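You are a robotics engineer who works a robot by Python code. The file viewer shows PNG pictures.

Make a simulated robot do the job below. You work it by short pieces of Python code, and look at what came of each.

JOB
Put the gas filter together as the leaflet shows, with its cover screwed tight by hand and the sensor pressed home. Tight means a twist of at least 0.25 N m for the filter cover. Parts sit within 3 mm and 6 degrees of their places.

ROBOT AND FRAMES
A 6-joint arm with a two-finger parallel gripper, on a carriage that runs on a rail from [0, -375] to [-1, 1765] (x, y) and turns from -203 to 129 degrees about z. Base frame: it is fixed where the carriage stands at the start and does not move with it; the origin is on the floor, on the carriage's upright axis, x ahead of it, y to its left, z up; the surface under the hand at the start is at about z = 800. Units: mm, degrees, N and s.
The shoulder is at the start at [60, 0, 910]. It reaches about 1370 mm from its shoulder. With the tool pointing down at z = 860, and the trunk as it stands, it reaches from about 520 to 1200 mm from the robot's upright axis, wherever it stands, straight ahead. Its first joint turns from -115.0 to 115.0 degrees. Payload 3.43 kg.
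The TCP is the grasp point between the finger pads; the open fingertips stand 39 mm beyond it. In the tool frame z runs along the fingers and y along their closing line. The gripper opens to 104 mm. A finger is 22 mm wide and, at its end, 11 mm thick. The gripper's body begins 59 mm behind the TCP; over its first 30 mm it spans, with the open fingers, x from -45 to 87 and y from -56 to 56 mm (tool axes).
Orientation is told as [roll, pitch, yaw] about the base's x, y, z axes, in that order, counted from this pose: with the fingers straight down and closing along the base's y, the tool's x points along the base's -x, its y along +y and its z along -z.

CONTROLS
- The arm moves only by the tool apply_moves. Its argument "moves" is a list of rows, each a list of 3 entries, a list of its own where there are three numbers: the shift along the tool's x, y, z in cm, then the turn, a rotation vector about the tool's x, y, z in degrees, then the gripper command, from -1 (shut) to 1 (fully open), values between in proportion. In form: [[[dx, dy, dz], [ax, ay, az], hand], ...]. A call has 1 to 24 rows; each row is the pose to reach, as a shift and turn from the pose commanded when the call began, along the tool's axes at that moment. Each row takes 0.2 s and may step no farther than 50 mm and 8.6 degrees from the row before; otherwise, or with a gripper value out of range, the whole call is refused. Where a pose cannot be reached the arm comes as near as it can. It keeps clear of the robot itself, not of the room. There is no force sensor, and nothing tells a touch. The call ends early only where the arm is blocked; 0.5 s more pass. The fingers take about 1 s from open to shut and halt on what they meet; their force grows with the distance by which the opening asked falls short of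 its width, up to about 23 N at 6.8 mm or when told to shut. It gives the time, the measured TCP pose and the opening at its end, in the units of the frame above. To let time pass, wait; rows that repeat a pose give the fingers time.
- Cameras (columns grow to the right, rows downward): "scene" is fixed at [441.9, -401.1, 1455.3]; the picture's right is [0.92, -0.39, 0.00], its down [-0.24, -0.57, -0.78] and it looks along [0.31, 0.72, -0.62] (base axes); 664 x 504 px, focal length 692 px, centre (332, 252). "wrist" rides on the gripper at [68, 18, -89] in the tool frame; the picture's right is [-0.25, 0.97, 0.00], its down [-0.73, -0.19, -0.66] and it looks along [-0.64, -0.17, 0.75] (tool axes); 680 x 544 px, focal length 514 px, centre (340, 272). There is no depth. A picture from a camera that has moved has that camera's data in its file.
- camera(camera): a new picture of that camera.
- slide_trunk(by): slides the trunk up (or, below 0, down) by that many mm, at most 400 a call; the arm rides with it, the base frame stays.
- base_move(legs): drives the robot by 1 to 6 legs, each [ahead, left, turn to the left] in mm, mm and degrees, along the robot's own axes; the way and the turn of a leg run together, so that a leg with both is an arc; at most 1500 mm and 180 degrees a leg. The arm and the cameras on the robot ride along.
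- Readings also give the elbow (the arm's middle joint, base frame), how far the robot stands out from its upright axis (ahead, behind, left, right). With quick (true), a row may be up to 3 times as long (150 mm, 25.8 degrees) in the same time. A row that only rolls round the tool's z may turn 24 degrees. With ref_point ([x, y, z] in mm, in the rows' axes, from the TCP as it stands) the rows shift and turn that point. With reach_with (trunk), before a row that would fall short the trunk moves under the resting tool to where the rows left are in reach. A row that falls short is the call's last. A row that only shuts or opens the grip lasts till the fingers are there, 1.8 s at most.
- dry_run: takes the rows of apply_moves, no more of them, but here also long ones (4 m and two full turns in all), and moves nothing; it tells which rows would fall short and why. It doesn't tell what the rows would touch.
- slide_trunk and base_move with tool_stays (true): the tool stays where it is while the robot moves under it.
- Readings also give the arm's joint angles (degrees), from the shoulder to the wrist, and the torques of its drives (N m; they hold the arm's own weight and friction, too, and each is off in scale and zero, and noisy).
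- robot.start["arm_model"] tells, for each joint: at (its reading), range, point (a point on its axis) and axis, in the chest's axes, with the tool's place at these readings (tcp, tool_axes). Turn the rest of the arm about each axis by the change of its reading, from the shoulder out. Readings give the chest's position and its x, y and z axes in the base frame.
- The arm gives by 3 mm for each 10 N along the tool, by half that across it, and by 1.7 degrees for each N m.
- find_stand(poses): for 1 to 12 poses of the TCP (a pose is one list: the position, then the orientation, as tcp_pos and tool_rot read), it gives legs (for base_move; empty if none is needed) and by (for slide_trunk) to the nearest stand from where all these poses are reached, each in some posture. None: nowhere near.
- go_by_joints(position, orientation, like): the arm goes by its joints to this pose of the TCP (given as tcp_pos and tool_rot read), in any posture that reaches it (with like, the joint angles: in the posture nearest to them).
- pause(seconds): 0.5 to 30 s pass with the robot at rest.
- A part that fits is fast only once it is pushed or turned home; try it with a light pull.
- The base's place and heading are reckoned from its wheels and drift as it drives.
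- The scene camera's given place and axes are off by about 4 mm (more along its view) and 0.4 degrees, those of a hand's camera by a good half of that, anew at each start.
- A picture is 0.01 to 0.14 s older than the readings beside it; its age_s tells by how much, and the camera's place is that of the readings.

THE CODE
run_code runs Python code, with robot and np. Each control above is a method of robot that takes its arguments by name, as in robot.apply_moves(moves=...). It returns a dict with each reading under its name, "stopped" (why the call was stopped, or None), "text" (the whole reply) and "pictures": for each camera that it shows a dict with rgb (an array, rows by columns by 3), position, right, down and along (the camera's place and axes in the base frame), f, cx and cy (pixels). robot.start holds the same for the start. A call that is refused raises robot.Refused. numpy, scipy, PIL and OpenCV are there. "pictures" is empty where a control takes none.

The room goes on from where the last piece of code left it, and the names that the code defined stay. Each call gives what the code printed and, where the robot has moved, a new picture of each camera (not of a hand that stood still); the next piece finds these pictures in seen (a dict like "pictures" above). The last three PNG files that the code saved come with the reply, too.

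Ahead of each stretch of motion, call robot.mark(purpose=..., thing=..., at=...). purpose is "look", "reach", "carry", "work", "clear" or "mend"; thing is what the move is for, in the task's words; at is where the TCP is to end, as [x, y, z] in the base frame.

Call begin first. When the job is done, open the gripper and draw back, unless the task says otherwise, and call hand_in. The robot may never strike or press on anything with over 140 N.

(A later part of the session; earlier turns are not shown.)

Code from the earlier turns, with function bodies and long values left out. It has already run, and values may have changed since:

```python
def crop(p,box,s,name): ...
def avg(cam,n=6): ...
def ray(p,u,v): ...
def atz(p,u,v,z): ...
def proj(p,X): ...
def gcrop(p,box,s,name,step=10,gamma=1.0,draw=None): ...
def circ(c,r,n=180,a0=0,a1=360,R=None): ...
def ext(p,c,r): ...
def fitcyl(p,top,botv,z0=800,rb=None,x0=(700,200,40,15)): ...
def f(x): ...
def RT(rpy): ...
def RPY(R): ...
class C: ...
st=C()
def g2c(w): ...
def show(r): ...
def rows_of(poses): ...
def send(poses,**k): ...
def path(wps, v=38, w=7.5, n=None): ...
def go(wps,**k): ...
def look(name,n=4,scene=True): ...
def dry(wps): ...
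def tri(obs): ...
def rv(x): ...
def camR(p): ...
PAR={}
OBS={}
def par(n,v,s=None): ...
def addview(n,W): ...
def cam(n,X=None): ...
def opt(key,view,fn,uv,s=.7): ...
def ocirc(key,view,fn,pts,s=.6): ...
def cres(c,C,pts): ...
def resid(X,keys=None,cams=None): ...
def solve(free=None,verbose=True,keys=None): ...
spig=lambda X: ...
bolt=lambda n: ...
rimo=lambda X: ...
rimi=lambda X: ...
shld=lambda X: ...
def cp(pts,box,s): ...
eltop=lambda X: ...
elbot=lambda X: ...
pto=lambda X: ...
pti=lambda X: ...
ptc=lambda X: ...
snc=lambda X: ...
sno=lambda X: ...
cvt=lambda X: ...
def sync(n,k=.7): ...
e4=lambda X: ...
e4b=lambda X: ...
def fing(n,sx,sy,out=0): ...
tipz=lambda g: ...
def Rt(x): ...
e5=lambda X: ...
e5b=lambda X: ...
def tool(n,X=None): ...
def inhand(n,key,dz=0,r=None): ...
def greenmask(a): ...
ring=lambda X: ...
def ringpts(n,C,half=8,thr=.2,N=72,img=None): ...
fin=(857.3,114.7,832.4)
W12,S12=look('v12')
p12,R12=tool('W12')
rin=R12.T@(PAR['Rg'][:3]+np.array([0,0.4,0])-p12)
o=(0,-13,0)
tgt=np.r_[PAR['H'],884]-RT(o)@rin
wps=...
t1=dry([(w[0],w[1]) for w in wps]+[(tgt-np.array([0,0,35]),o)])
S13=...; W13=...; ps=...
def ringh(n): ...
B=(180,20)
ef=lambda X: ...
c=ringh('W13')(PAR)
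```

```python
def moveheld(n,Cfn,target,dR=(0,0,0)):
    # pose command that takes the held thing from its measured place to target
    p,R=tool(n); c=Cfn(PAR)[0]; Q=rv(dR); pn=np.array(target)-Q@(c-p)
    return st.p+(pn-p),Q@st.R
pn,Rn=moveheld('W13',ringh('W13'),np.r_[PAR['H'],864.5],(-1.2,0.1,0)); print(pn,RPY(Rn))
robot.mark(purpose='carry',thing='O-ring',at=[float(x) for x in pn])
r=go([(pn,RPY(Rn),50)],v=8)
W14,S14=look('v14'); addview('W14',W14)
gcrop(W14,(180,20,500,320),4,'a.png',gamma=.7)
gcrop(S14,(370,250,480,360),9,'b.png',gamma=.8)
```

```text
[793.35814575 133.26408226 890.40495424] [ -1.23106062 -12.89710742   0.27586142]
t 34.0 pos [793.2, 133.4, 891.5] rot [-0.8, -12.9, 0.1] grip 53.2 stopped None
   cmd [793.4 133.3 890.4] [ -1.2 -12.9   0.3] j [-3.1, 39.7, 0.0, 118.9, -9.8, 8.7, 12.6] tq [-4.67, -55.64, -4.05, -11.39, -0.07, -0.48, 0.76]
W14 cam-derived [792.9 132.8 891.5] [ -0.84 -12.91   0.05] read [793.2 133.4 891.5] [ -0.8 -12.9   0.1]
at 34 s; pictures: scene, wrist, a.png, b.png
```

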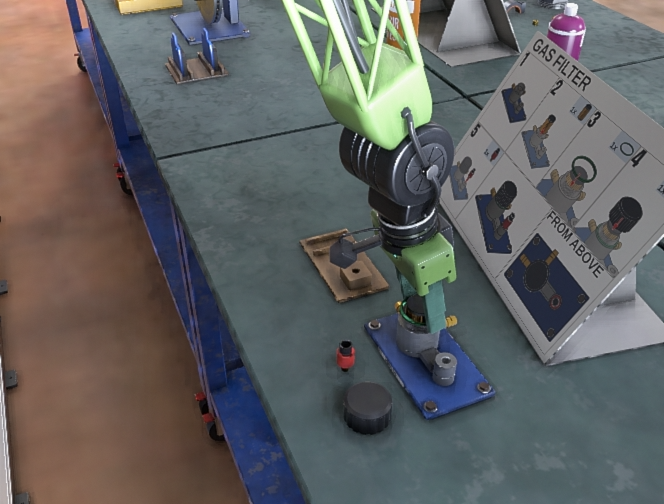

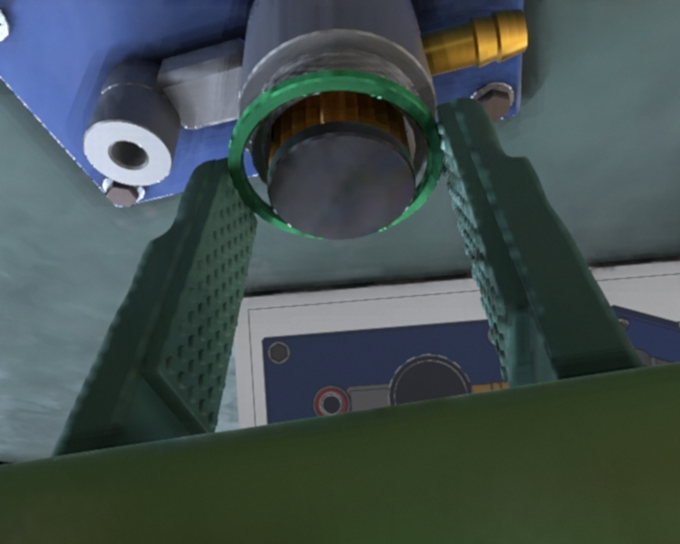

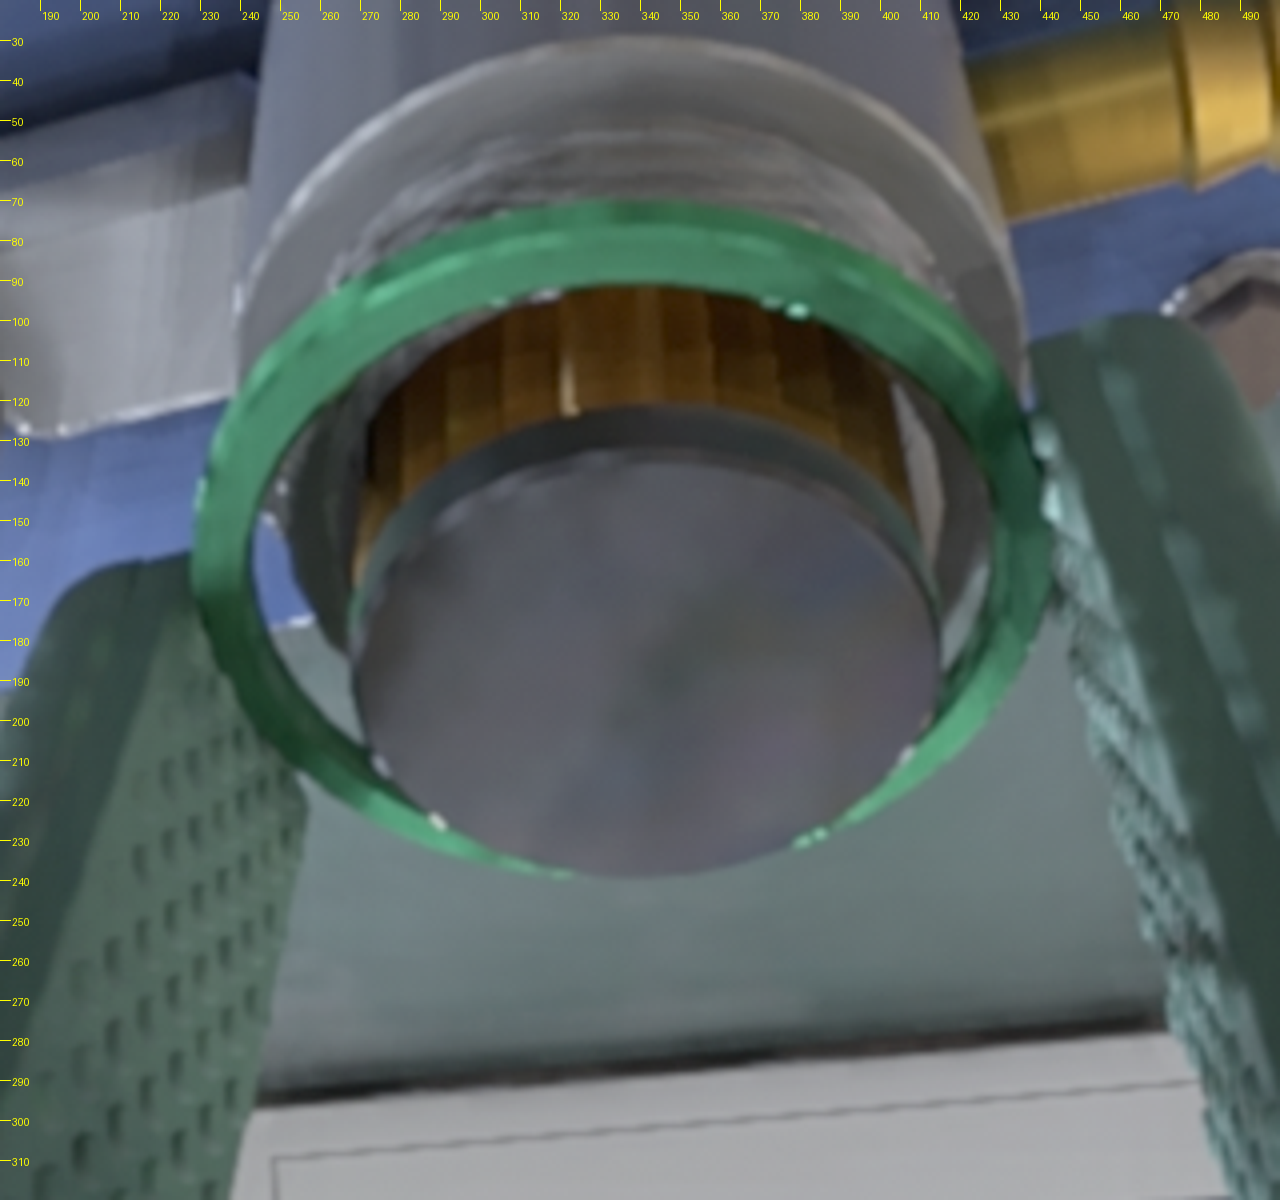

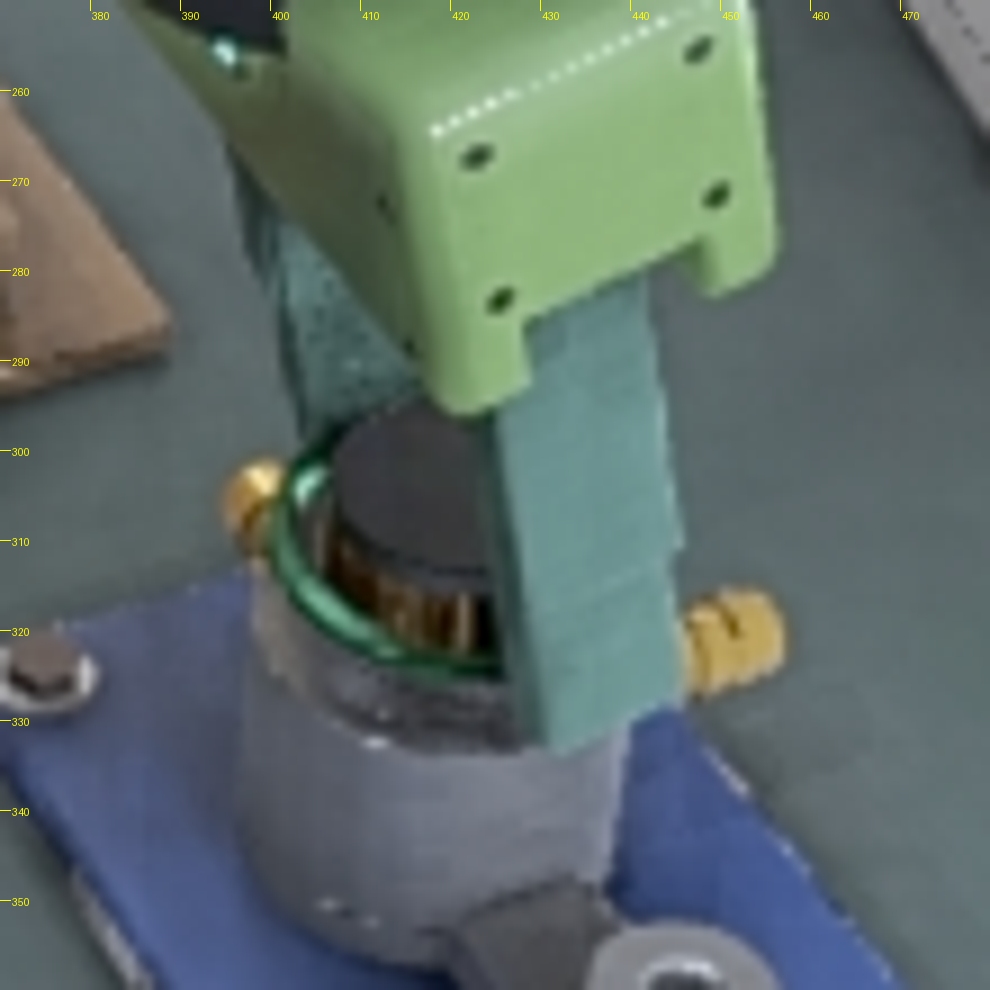

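```python
B=(180,20)
ocirc('sh14','W14',shld,cp([(640,35),(450,78),(830,80),(300,195),(975,200),(238,300),(1028,345)],B,4),.8)
ocirc('ef14','W14',ef,cp([(352,670),(942,650),(650,447),(640,878),(437,822),(905,755),(490,485),(810,843)],B,4))
opt('pc14','W14',ptc,(127.7,154.3),1.2)
p,w=ringpts('W14',ringh('W14')(PAR),18); 
q=p[p[:,1]<200]; ocirc('rh14','W14',ringh('W14'),q,.6)
p,w=ringpts('S',ringh('W14')(PAR),5,img=S14['rgb'],thr=.25); ocirc('rh14S','S',ringh('W14'),p,.5)
solve(verbose=False)
print({k:round(float(np.sqrt(np.mean(v**2))*OBS[k][4]),1) for k,v in resid(PAR).items() if '13' in k or '14' in k})
c=ringh('W14')(PAR); print(c[0],c[2][:,2],PAR['H'],PAR['rim'],PAR['sh'],PAR['Ef'],tool('W14')[0],RPY(tool('W14')[1]),PAR['Rh'])
gcrop(W14,(180,20,500,320),4,'a.png',gamma=.7,draw=[(proj(cam('W14'),circ(c[0],c[1],90,R=c[2])),(0,0,255)),(proj(cam('W14'),circ(*rimo(PAR),90)),(255,255,0)),(proj(cam('W14'),circ(*shld(PAR),90)),(255,0,255))])
```

```text
{'b13': 0.3, 'b14': 0.4, 'ri13': 1.0, 'sh13': 0.7, 'ro13': 1.6, 'ef13': 0.3, 'pc13': 1.7, 'b313': 0.7, 'rh13': 0.4, 'rh13S': 0.3, 'sh14': 0.6, 'ef14': 0.7, 'pc14': 0.9, 'rh14': 0.8, 'rh14S': 0.4}
[796.3338578  132.54674086 865.28931452] [ 0.00202655  0.00678953 -0.9999749 ] [796.23699992 133.69021394] [860.25552884  22.93963077  19.06261017] [848.29500909  26.84420594] [795.19555893 133.7921498  874.96574268] [793.48971979 132.85931865 891.29374356] [ -0.79235121 -12.86308635   0.08676247] [ 3.01686048  0.04248339 25.98680248 -1.17129992 12.74698918]
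at 34 s; pictures: a.png
```

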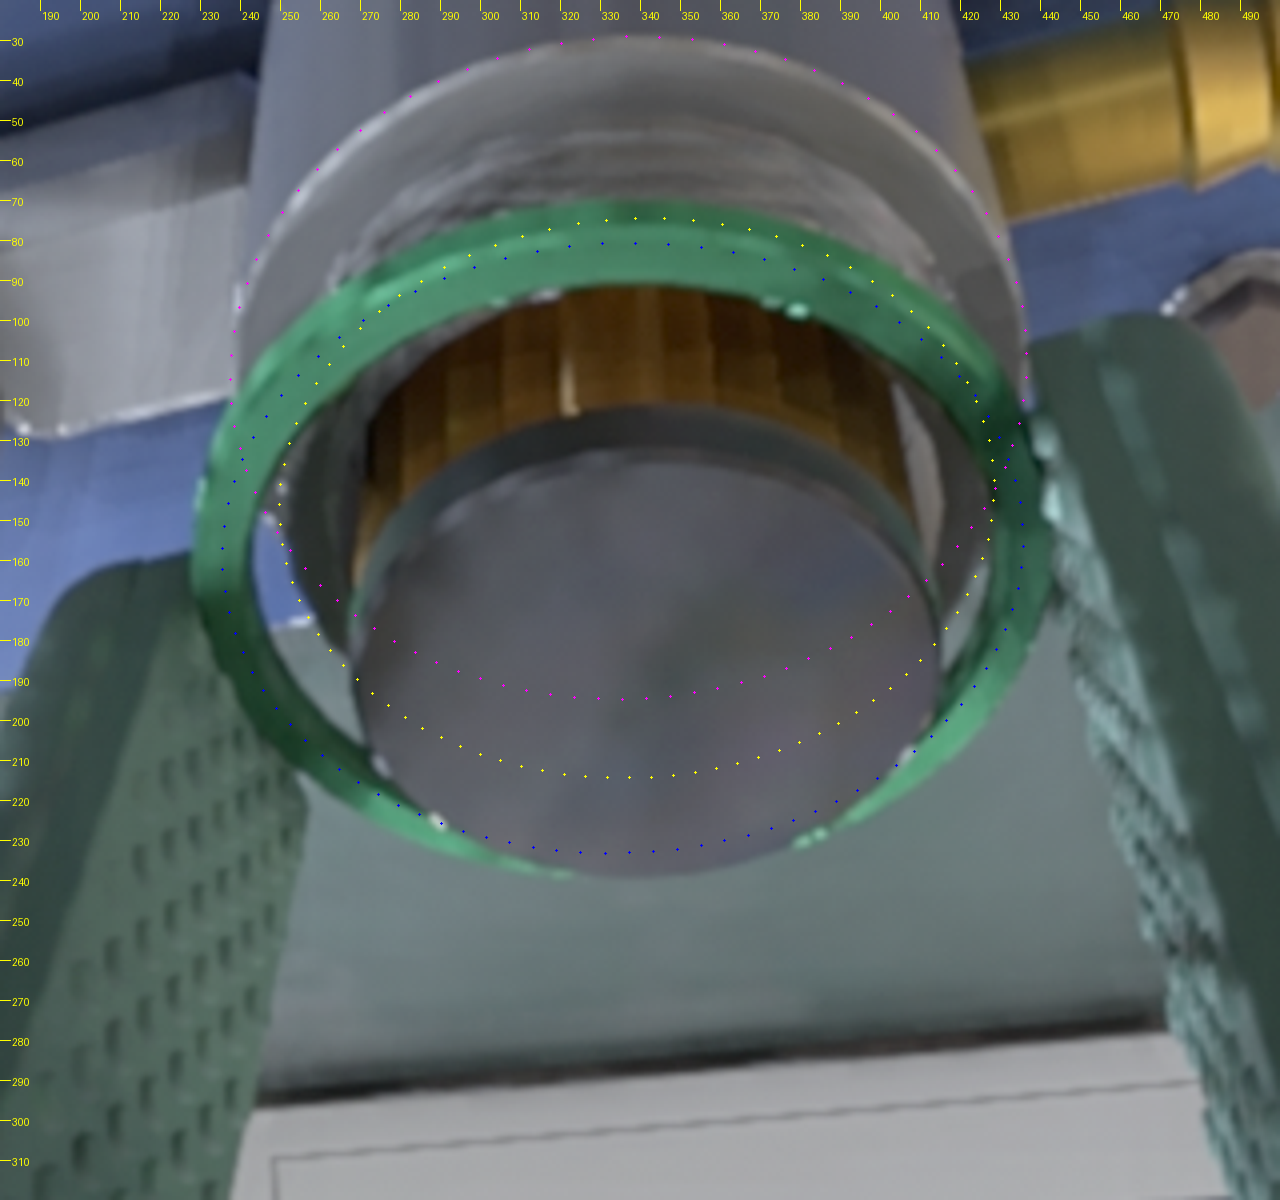

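```python
pn,Rn=moveheld('W14',ringh('W14'),np.r_[PAR['H']+np.array([0,.1]),854.3],(0,0,0)); print(pn,RPY(Rn))
robot.mark(purpose='carry',thing='O-ring',at=[float(x) for x in pn])
p0=pn.copy(); p0[2]=st.p[2]-1.5
ps=[(p0,Rn,50)]+[(p0+(pn-p0)*k,Rn,50) for k in (.12,.3,.5,.7,.88,1)]
r=send(ps)
W15,S15=look('v15'); addview('W15',W15)
gcrop(W15,(180,20,500,320),4,'a.png',gamma=.7)
gcrop(S15,(370,250,480,360),9,'b.png',gamma=.8)
```

```text
[793.26128788 134.50755534 879.41563971] [ -1.23106062 -12.89710742   0.27586142]
t 35.8 pos [793.6, 133.9, 879.7] rot [-0.8, -12.9, 0.1] grip 53.2 stopped None
   cmd [793.3 134.5 879.4] [ -1.2 -12.9   0.3] j [-3.2, 40.6, 0.0, 119.2, -11.3, 7.7, 14.3] tq [-4.66, -56.39, -3.52, -11.15, -0.15, -0.57, 0.73]
W15 cam-derived [792.9 133.9 879.6] [ -0.92 -12.9    0.1 ] read [793.6 133.9 879.7] [ -0.8 -12.9   0.1]
at 36 s; pictures: scene, wrist, a.png, b.png
```

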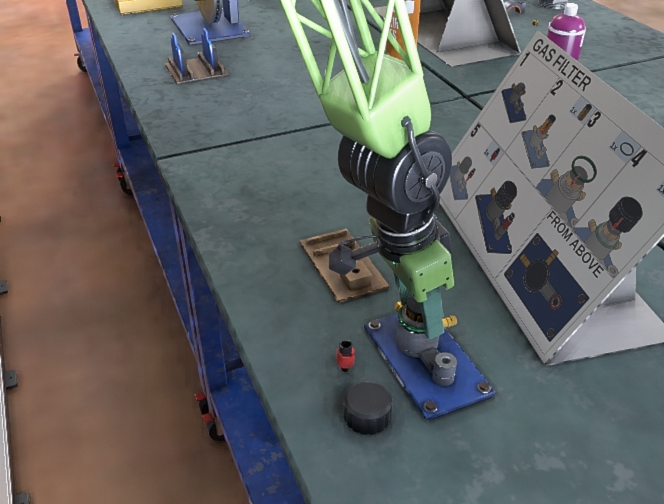

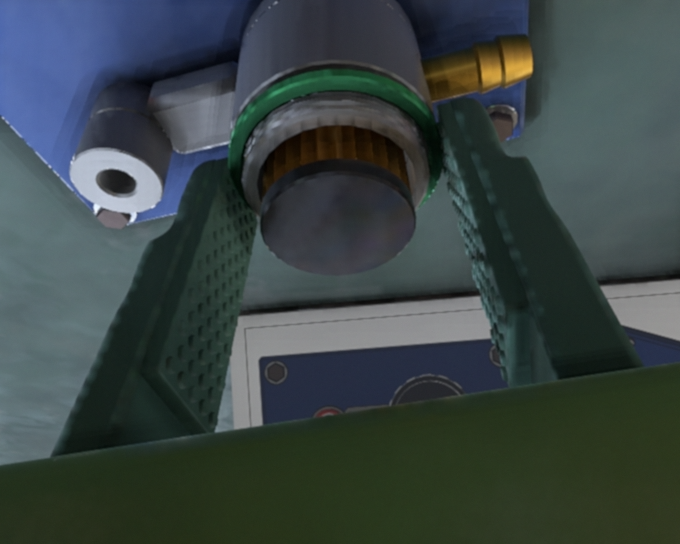

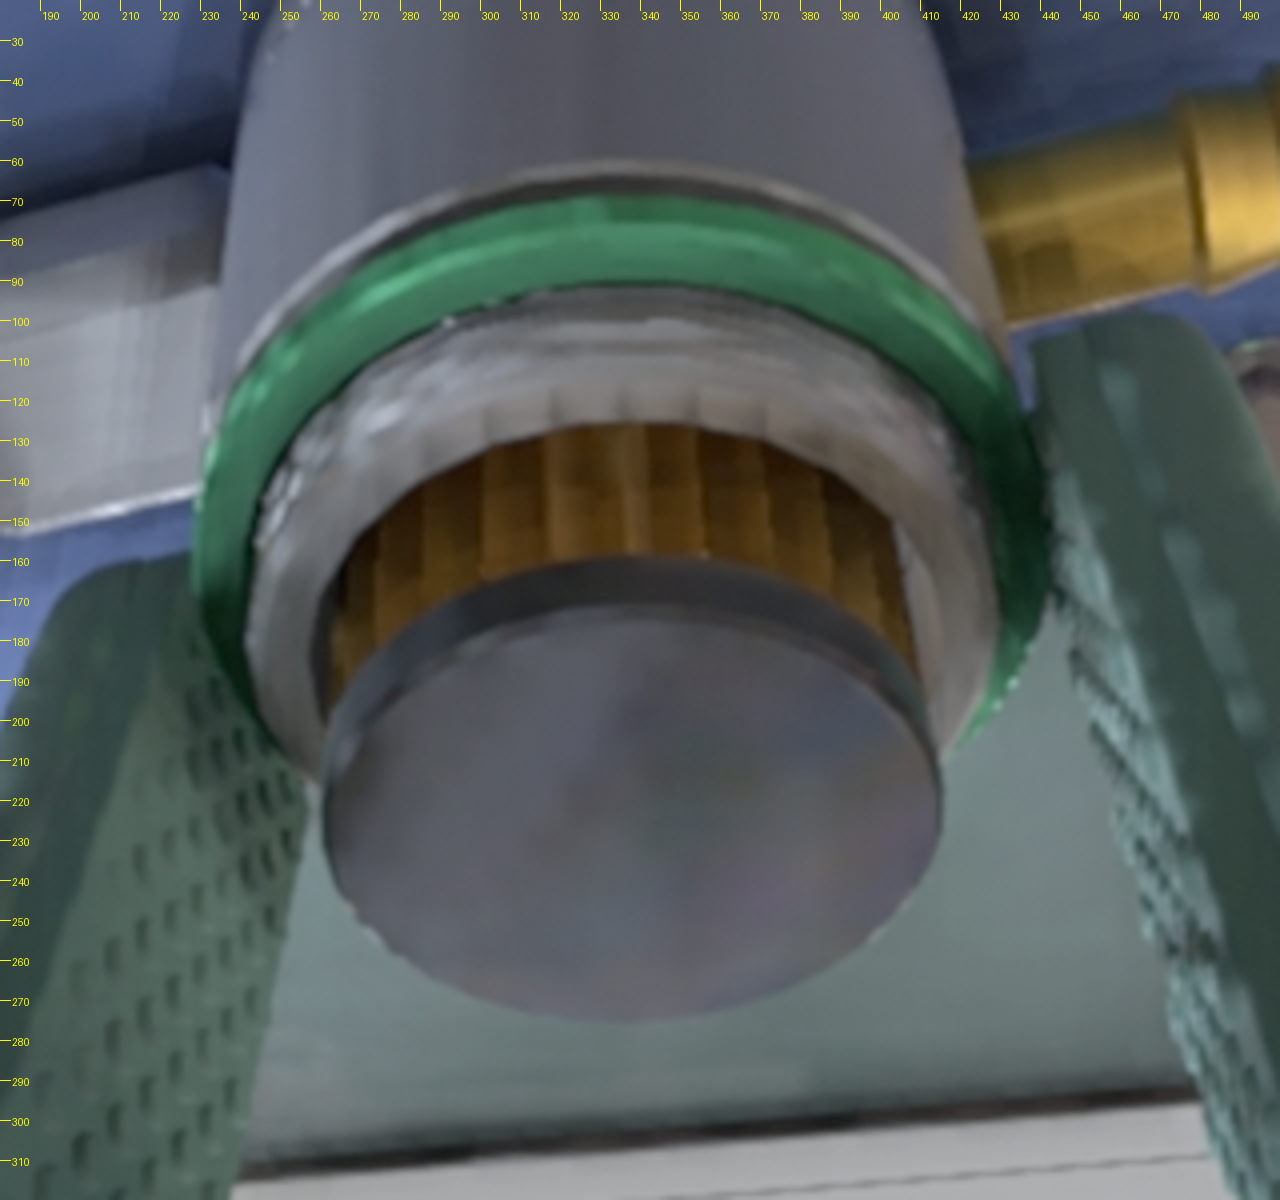

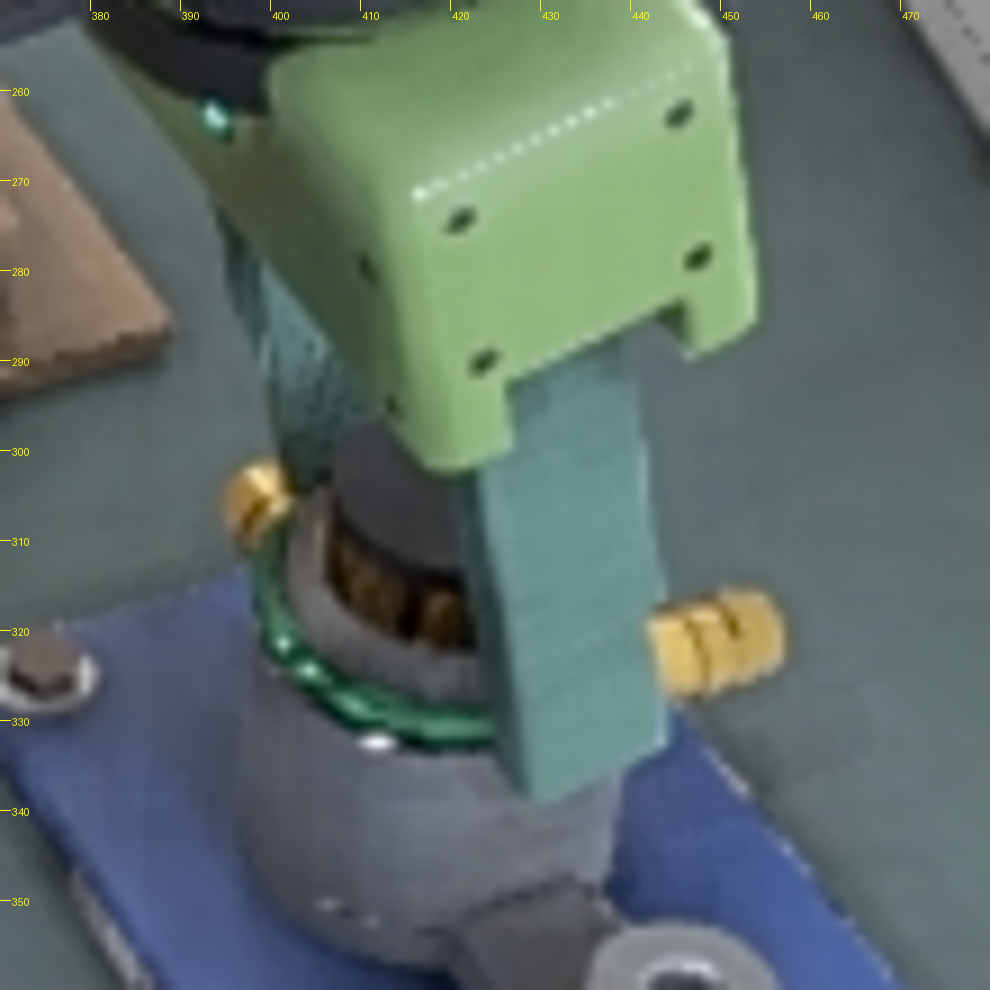

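```python
robot.mark(purpose='clear',thing='O-ring',at=[float(x) for x in st.p])
r=send([(st.p.copy(),st.R,64)])
W16,S16=look('v16'); addview('W16',W16)
gcrop(W16,(180,20,500,320),4,'a.png',gamma=.7)
gcrop(S16,(370,250,480,360),9,'b.png',gamma=.8)
```

```text
t 36.4 pos [793.5, 133.7, 879.9] rot [-1.1, -12.5, 0.1] grip 63.7 stopped None
   cmd [793.3 134.5 879.4] [ -1.2 -12.9   0.3] j [-3.3, 40.6, 0.0, 119.1, -13.3, 8.0, 16.3] tq [-4.42, -55.97, -3.85, -10.26, -0.04, -0.66, 0.75]
W16 cam-derived [793.1 132.9 879.6] [ -1.11 -12.8    0.17] read [793.5 133.7 879.9] [ -1.1 -12.5   0.1]
at 36 s; pictures: scene, wrist, a.png, b.png
```

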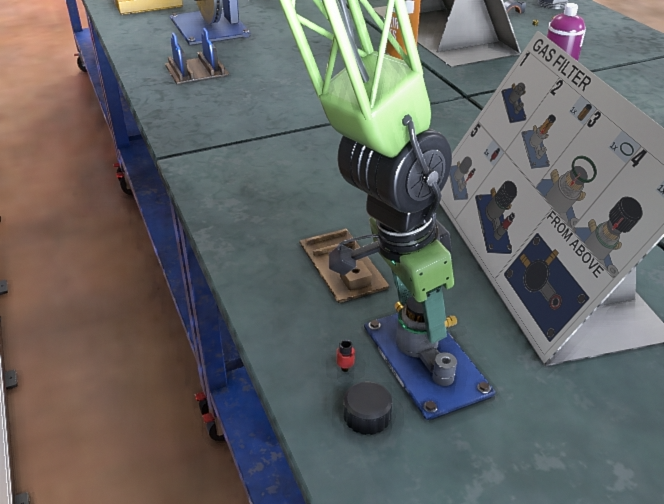

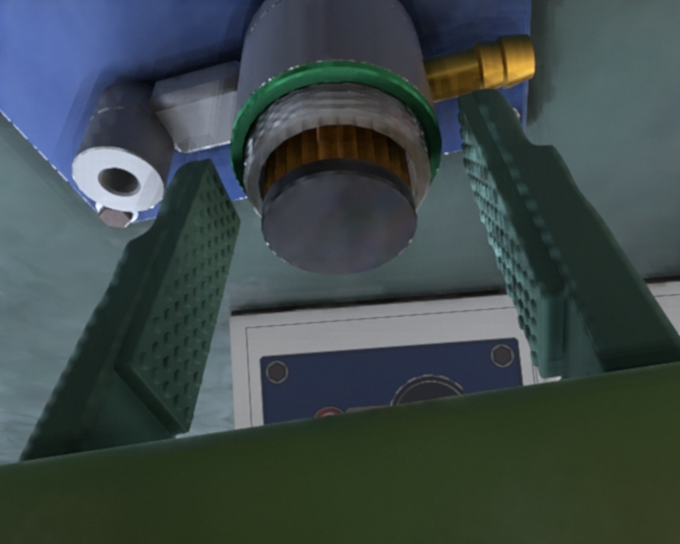

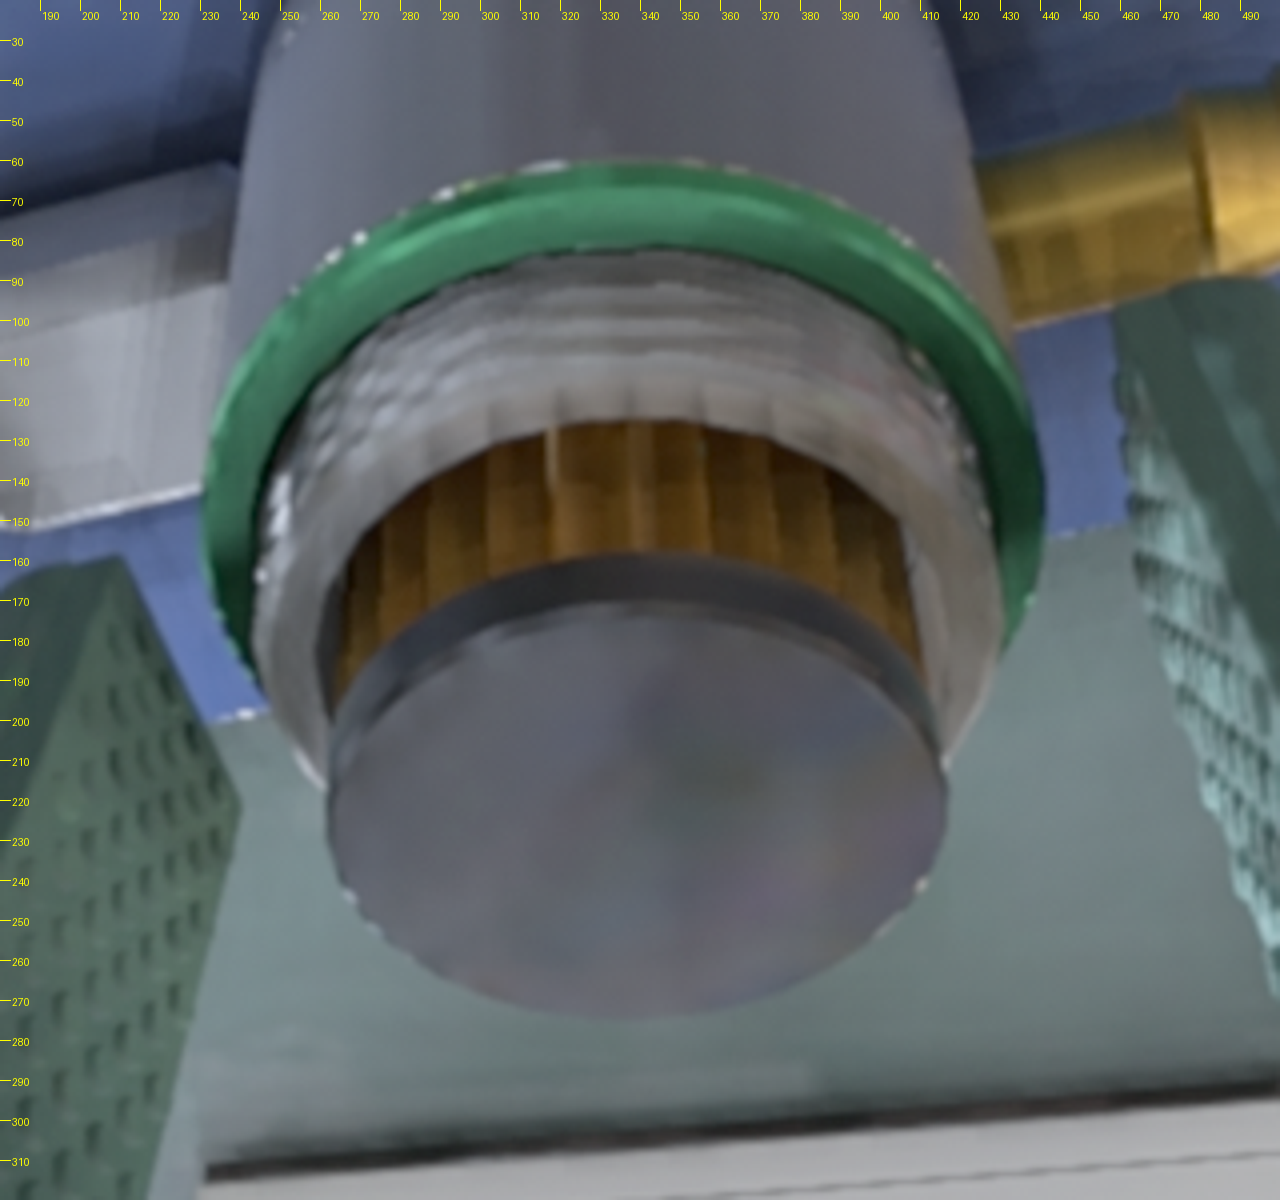

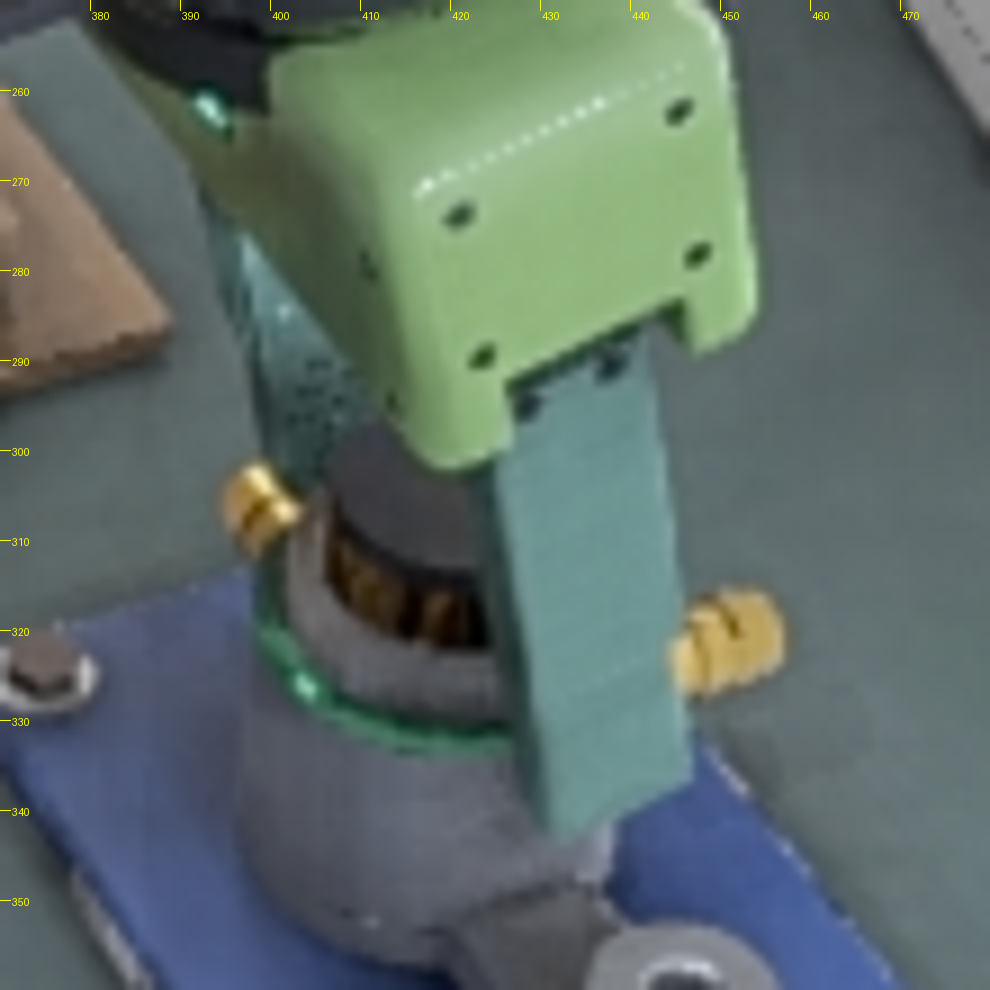

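```python
wps=[((792,133,905),(-0.8,-11,0),68),((780,126,925),(0,-6,8),72),((715,78,918),(0,0,62),74),((690,59.5,897),(0,0,86),74),((689,58.8,882),(0,0,90),74)]
t1=dry([(w[0],w[1]) for w in wps]+[((689,58.8,839),(0,0,90)),((700,66,900),(0,0,110)),((796,134,925),(0,0,160))]+[((796,134,890),(0,0,a)) for a in (160,80,0,-80,-165)]); print(t1)
if 'every' in t1:
    robot.mark(purpose='reach',thing='filter cover',at=[689,58.8,882])
    r=go(wps,v=25,w=8)
    W17,S17=look('v17'); addview('W17',W17)
    gcrop(W17,(180,0,500,300),4,'a.png',gamma=.6)
    gcrop(S17,(380,280,470,370),10,'b.png',gamma=.8)
```

```text
every row is in reach
t 39.9 pos [689.9, 58.9, 882.4] rot [0.0, -0.3, 90.1] grip 73.8 stopped None
   cmd [689.   58.8 882. ] [ 0.  0. 90.] j [3.6, 37.9, 0.0, 126.2, 0.9, 16.0, -94.6] tq [-4.51, -51.61, -3.91, -9.2, -0.18, -0.08, 0.71]
W17 cam-derived [691.2  59.7 883.7] [-0.11 -0.42 90.11] read [689.9  58.9 882.4] [ 0.  -0.3 90.1]
at 40 s; pictures: scene, wrist, a.png, b.png
```

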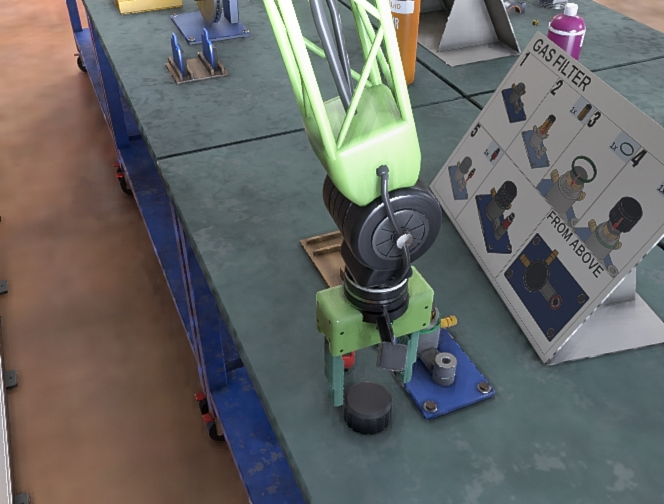

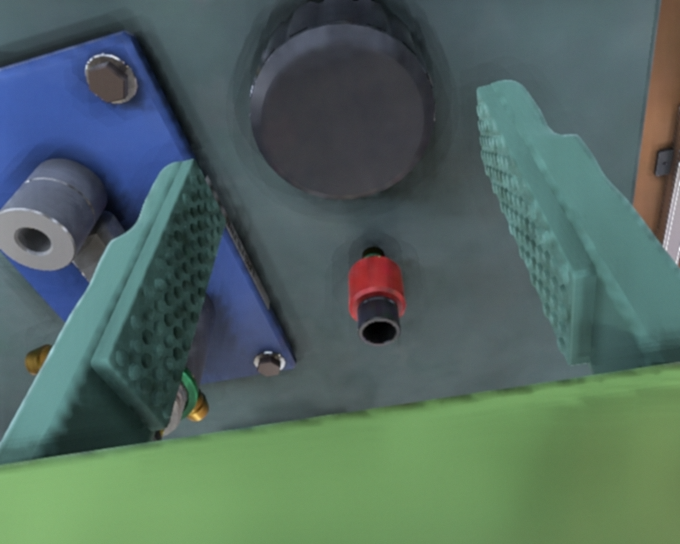

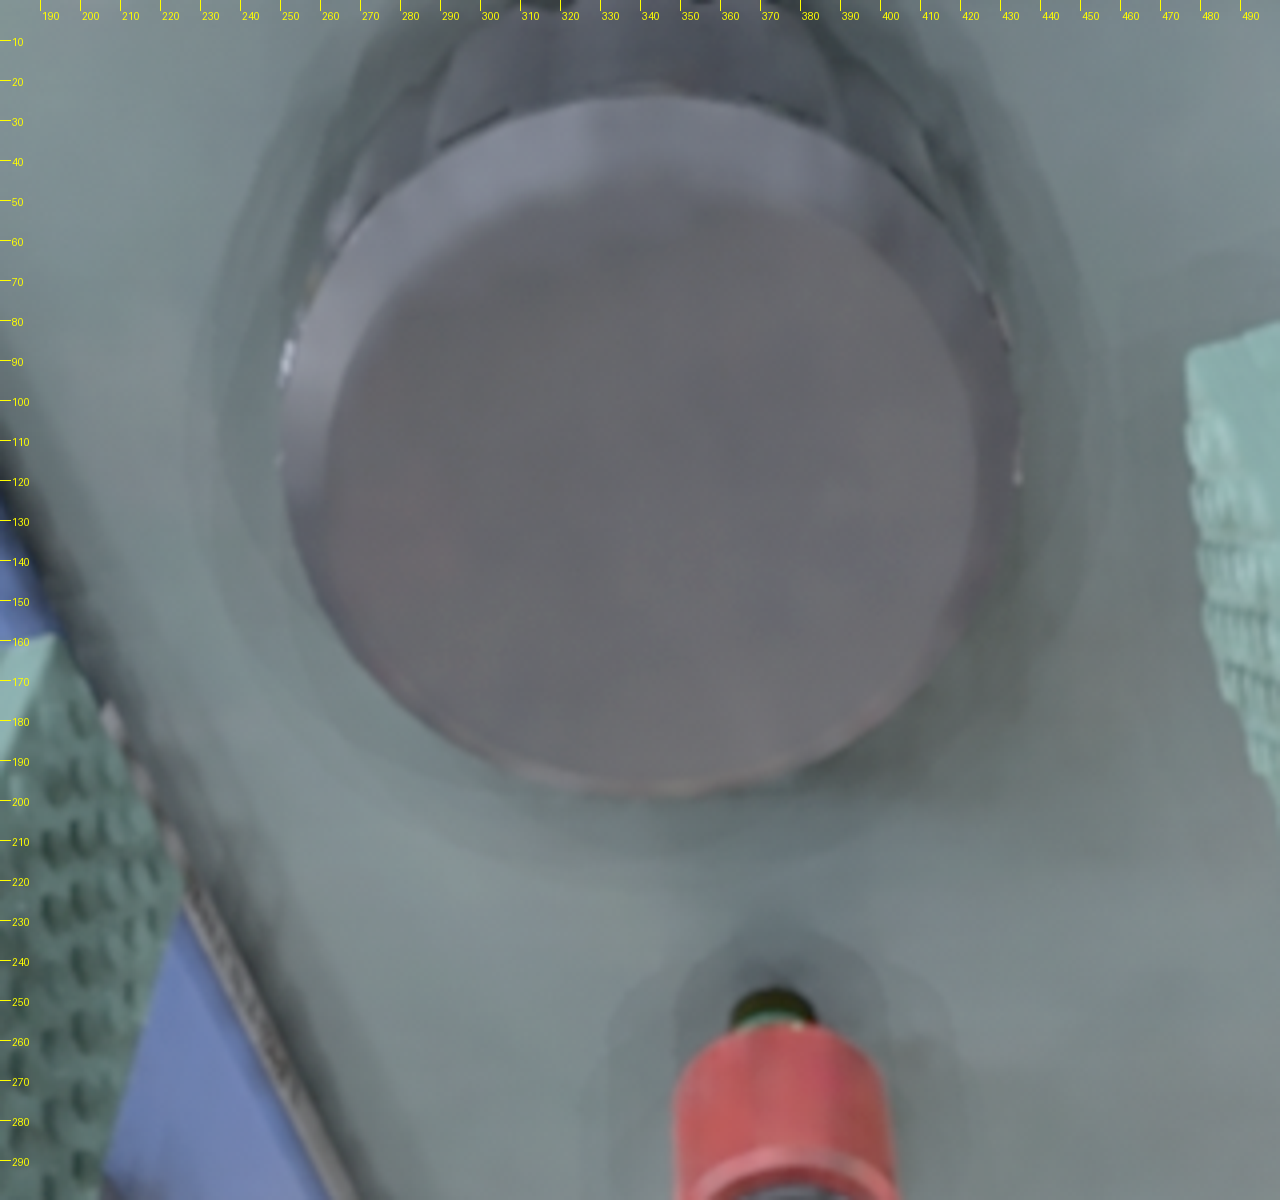

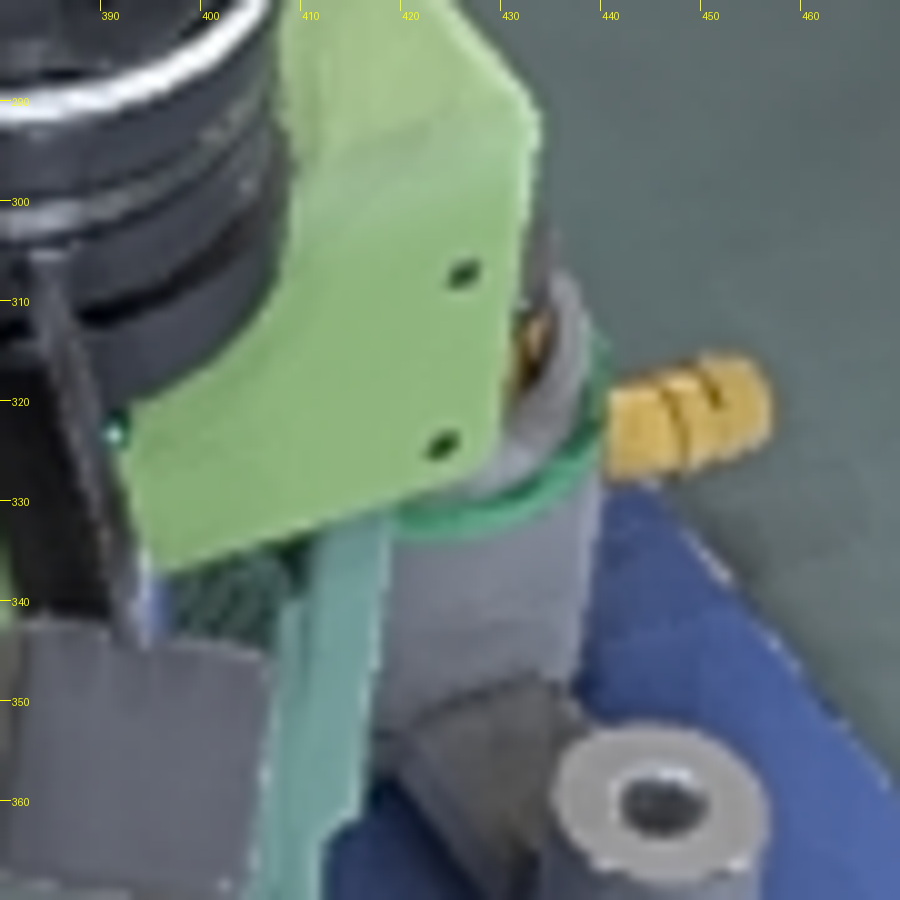

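```python
gcrop(W17,(320,230,440,360),8,'a.png',gamma=.7); gcrop(W17,(0,30,150,290),4,'b.png',gamma=.7)
B=(180,0)
par('Co',[826,27.3]); cvo=lambda X:(np.r_[X['Cv'][:2],X['Co'][0]],X['Co'][1])
ocirc('co17','W17',cvo,cp([(280,440),(1020,440),(655,95),(440,150),(890,166),(330,255),(980,285),(660,799),(400,705),(900,705)],B,4),.8)
ocirc('cv17','W17',cvt,cp([(325,480),(977,460)],B,4),1.2)
ocirc('co3','W3',cvo,cp([(150,561),(20,570),(380,618),(520,720),(590,820)],(0,170),6),.8)
ocirc('coS','S',cvo,cp([(438,780),(921,785),(690,945),(520,900),(850,900)],(300,325),10),.8)
opt('sn17','W17',snc,(379,330.5),.8); opt('pc17','W17',ptc,(32,240),1); opt('b217','W17',bolt('b2'),(108,82),1.2); opt('b117','W17',bolt('b1'),(268.5,367),1.2)
solve(verbose=False)
print({k:round(float(np.sqrt(np.mean(v**2))*OBS[k][4]),1) for k,v in resid(PAR).items() if '17' in k or k[:2] in('co','cv')})
for n in ('Cv','Co','Sn','port','H','zt','wc','v_W17'): print(n,PAR[n].round(2))
print(tool('W17')[0])
```

```text
{'cv3': 0.5, 'cvS': 0.2, 'co17': 0.8, 'cv17': 0.4, 'co3': 0.4, 'coS': 0.4, 'sn17': 0.2, 'pc17': 0.7, 'b217': 0.9, 'b117': 0.4}
Cv [689.17  58.74 829.33  24.05]
Co [826.45  27.77]
Sn [694.56 133.43 844.33   8.11]
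port [796.59  67.6  838.28  12.91   5.51]
H [796.37 133.61]
zt [799.2]
wc [-1.12 -0.14 -0.41  0.09 -0.29  0.12]
v_W17 [-0.16  0.26 -0.1  -0.    0.02  0.02]
[690.41236815  59.55190379 882.96488076]
at 40 s; pictures: a.png, b.png
```

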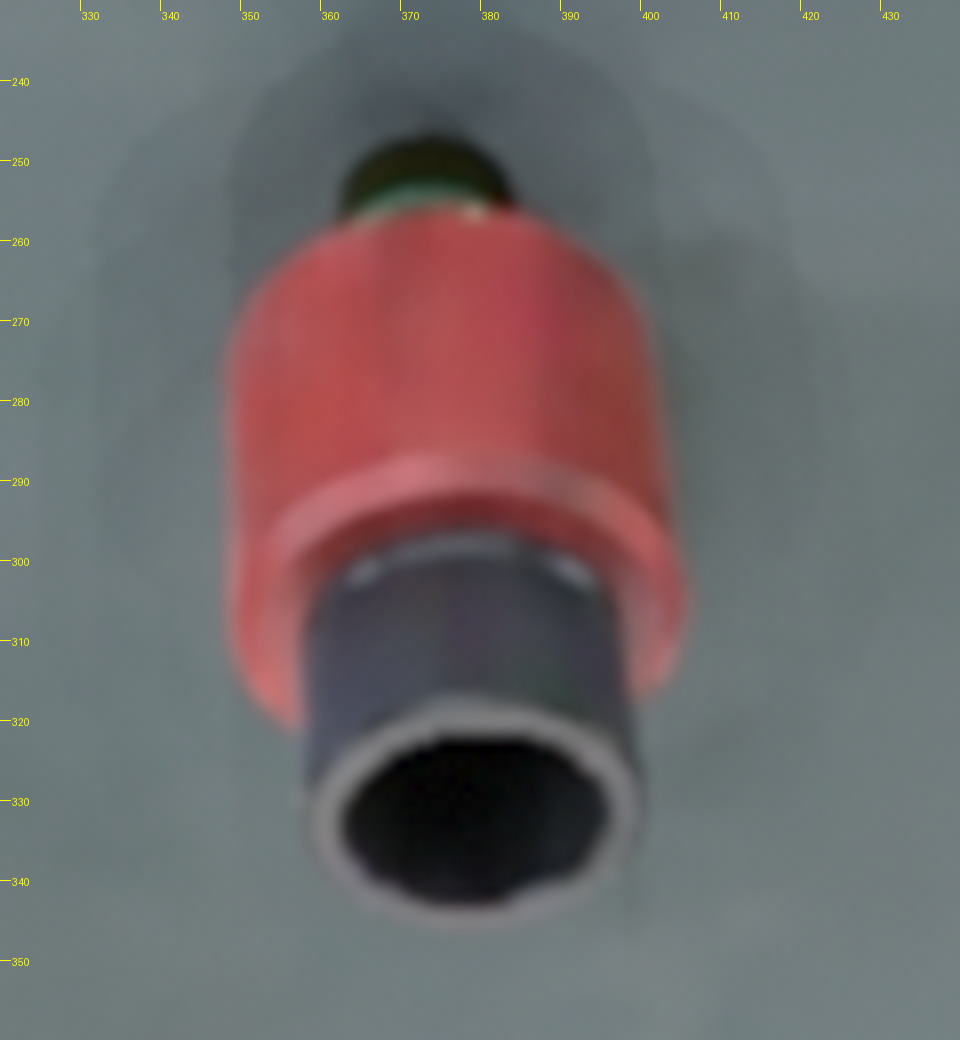

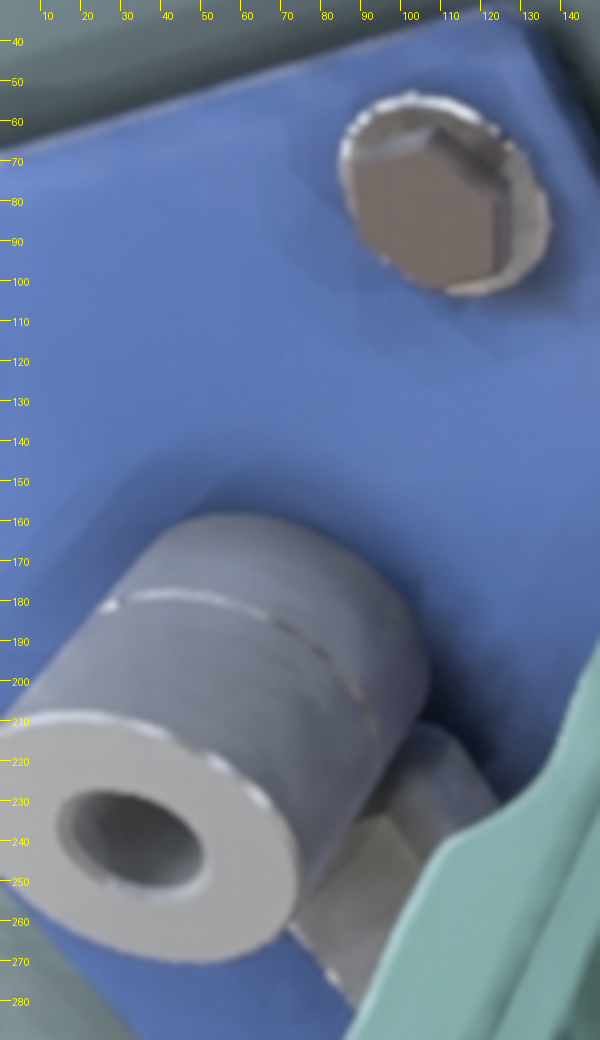

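```python
sync('W17',.6)
o=(0,0,90); fin=(689.1,58.7,838.5)
robot.mark(purpose='reach',thing='filter cover',at=list(fin))
ps=path([((689.1,58.7,865),o,72),(fin,o,65)],v=13)
ps+=[(ps[-1][0],ps[-1][1],0)]*2
r=send(ps)
W18,S18=look('v18'); addview('W18',W18)
gcrop(W18,(180,20,500,340),4,'a.png',gamma=.6)
gcrop(S18,(310,350,430,450),8,'b.png',gamma=.7)
```

```text
sync [689.8  59.3 882.6] [-2.000e-02 -2.200e-01  9.007e+01]
t 42.2 pos [688.4, 59.0, 838.9] rot [0.3, 0.1, 90.0] grip 56.0 stopped None
   cmd [689.1  58.7 838.5] [ 0.  0. 90.] j [3.6, 41.7, 0.0, 126.8, -0.6, 11.9, -93.1] tq [-4.35, -54.16, -4.35, -7.99, 0.09, -0.06, 0.64]
W18 cam-derived [687.1  59.5 837.9] [ 3.200e-01 -3.000e-02  8.999e+01] read [688.4  59.  838.9] [ 0.3  0.1 90. ]
at 42 s; pictures: scene, wrist, a.png, b.png
```

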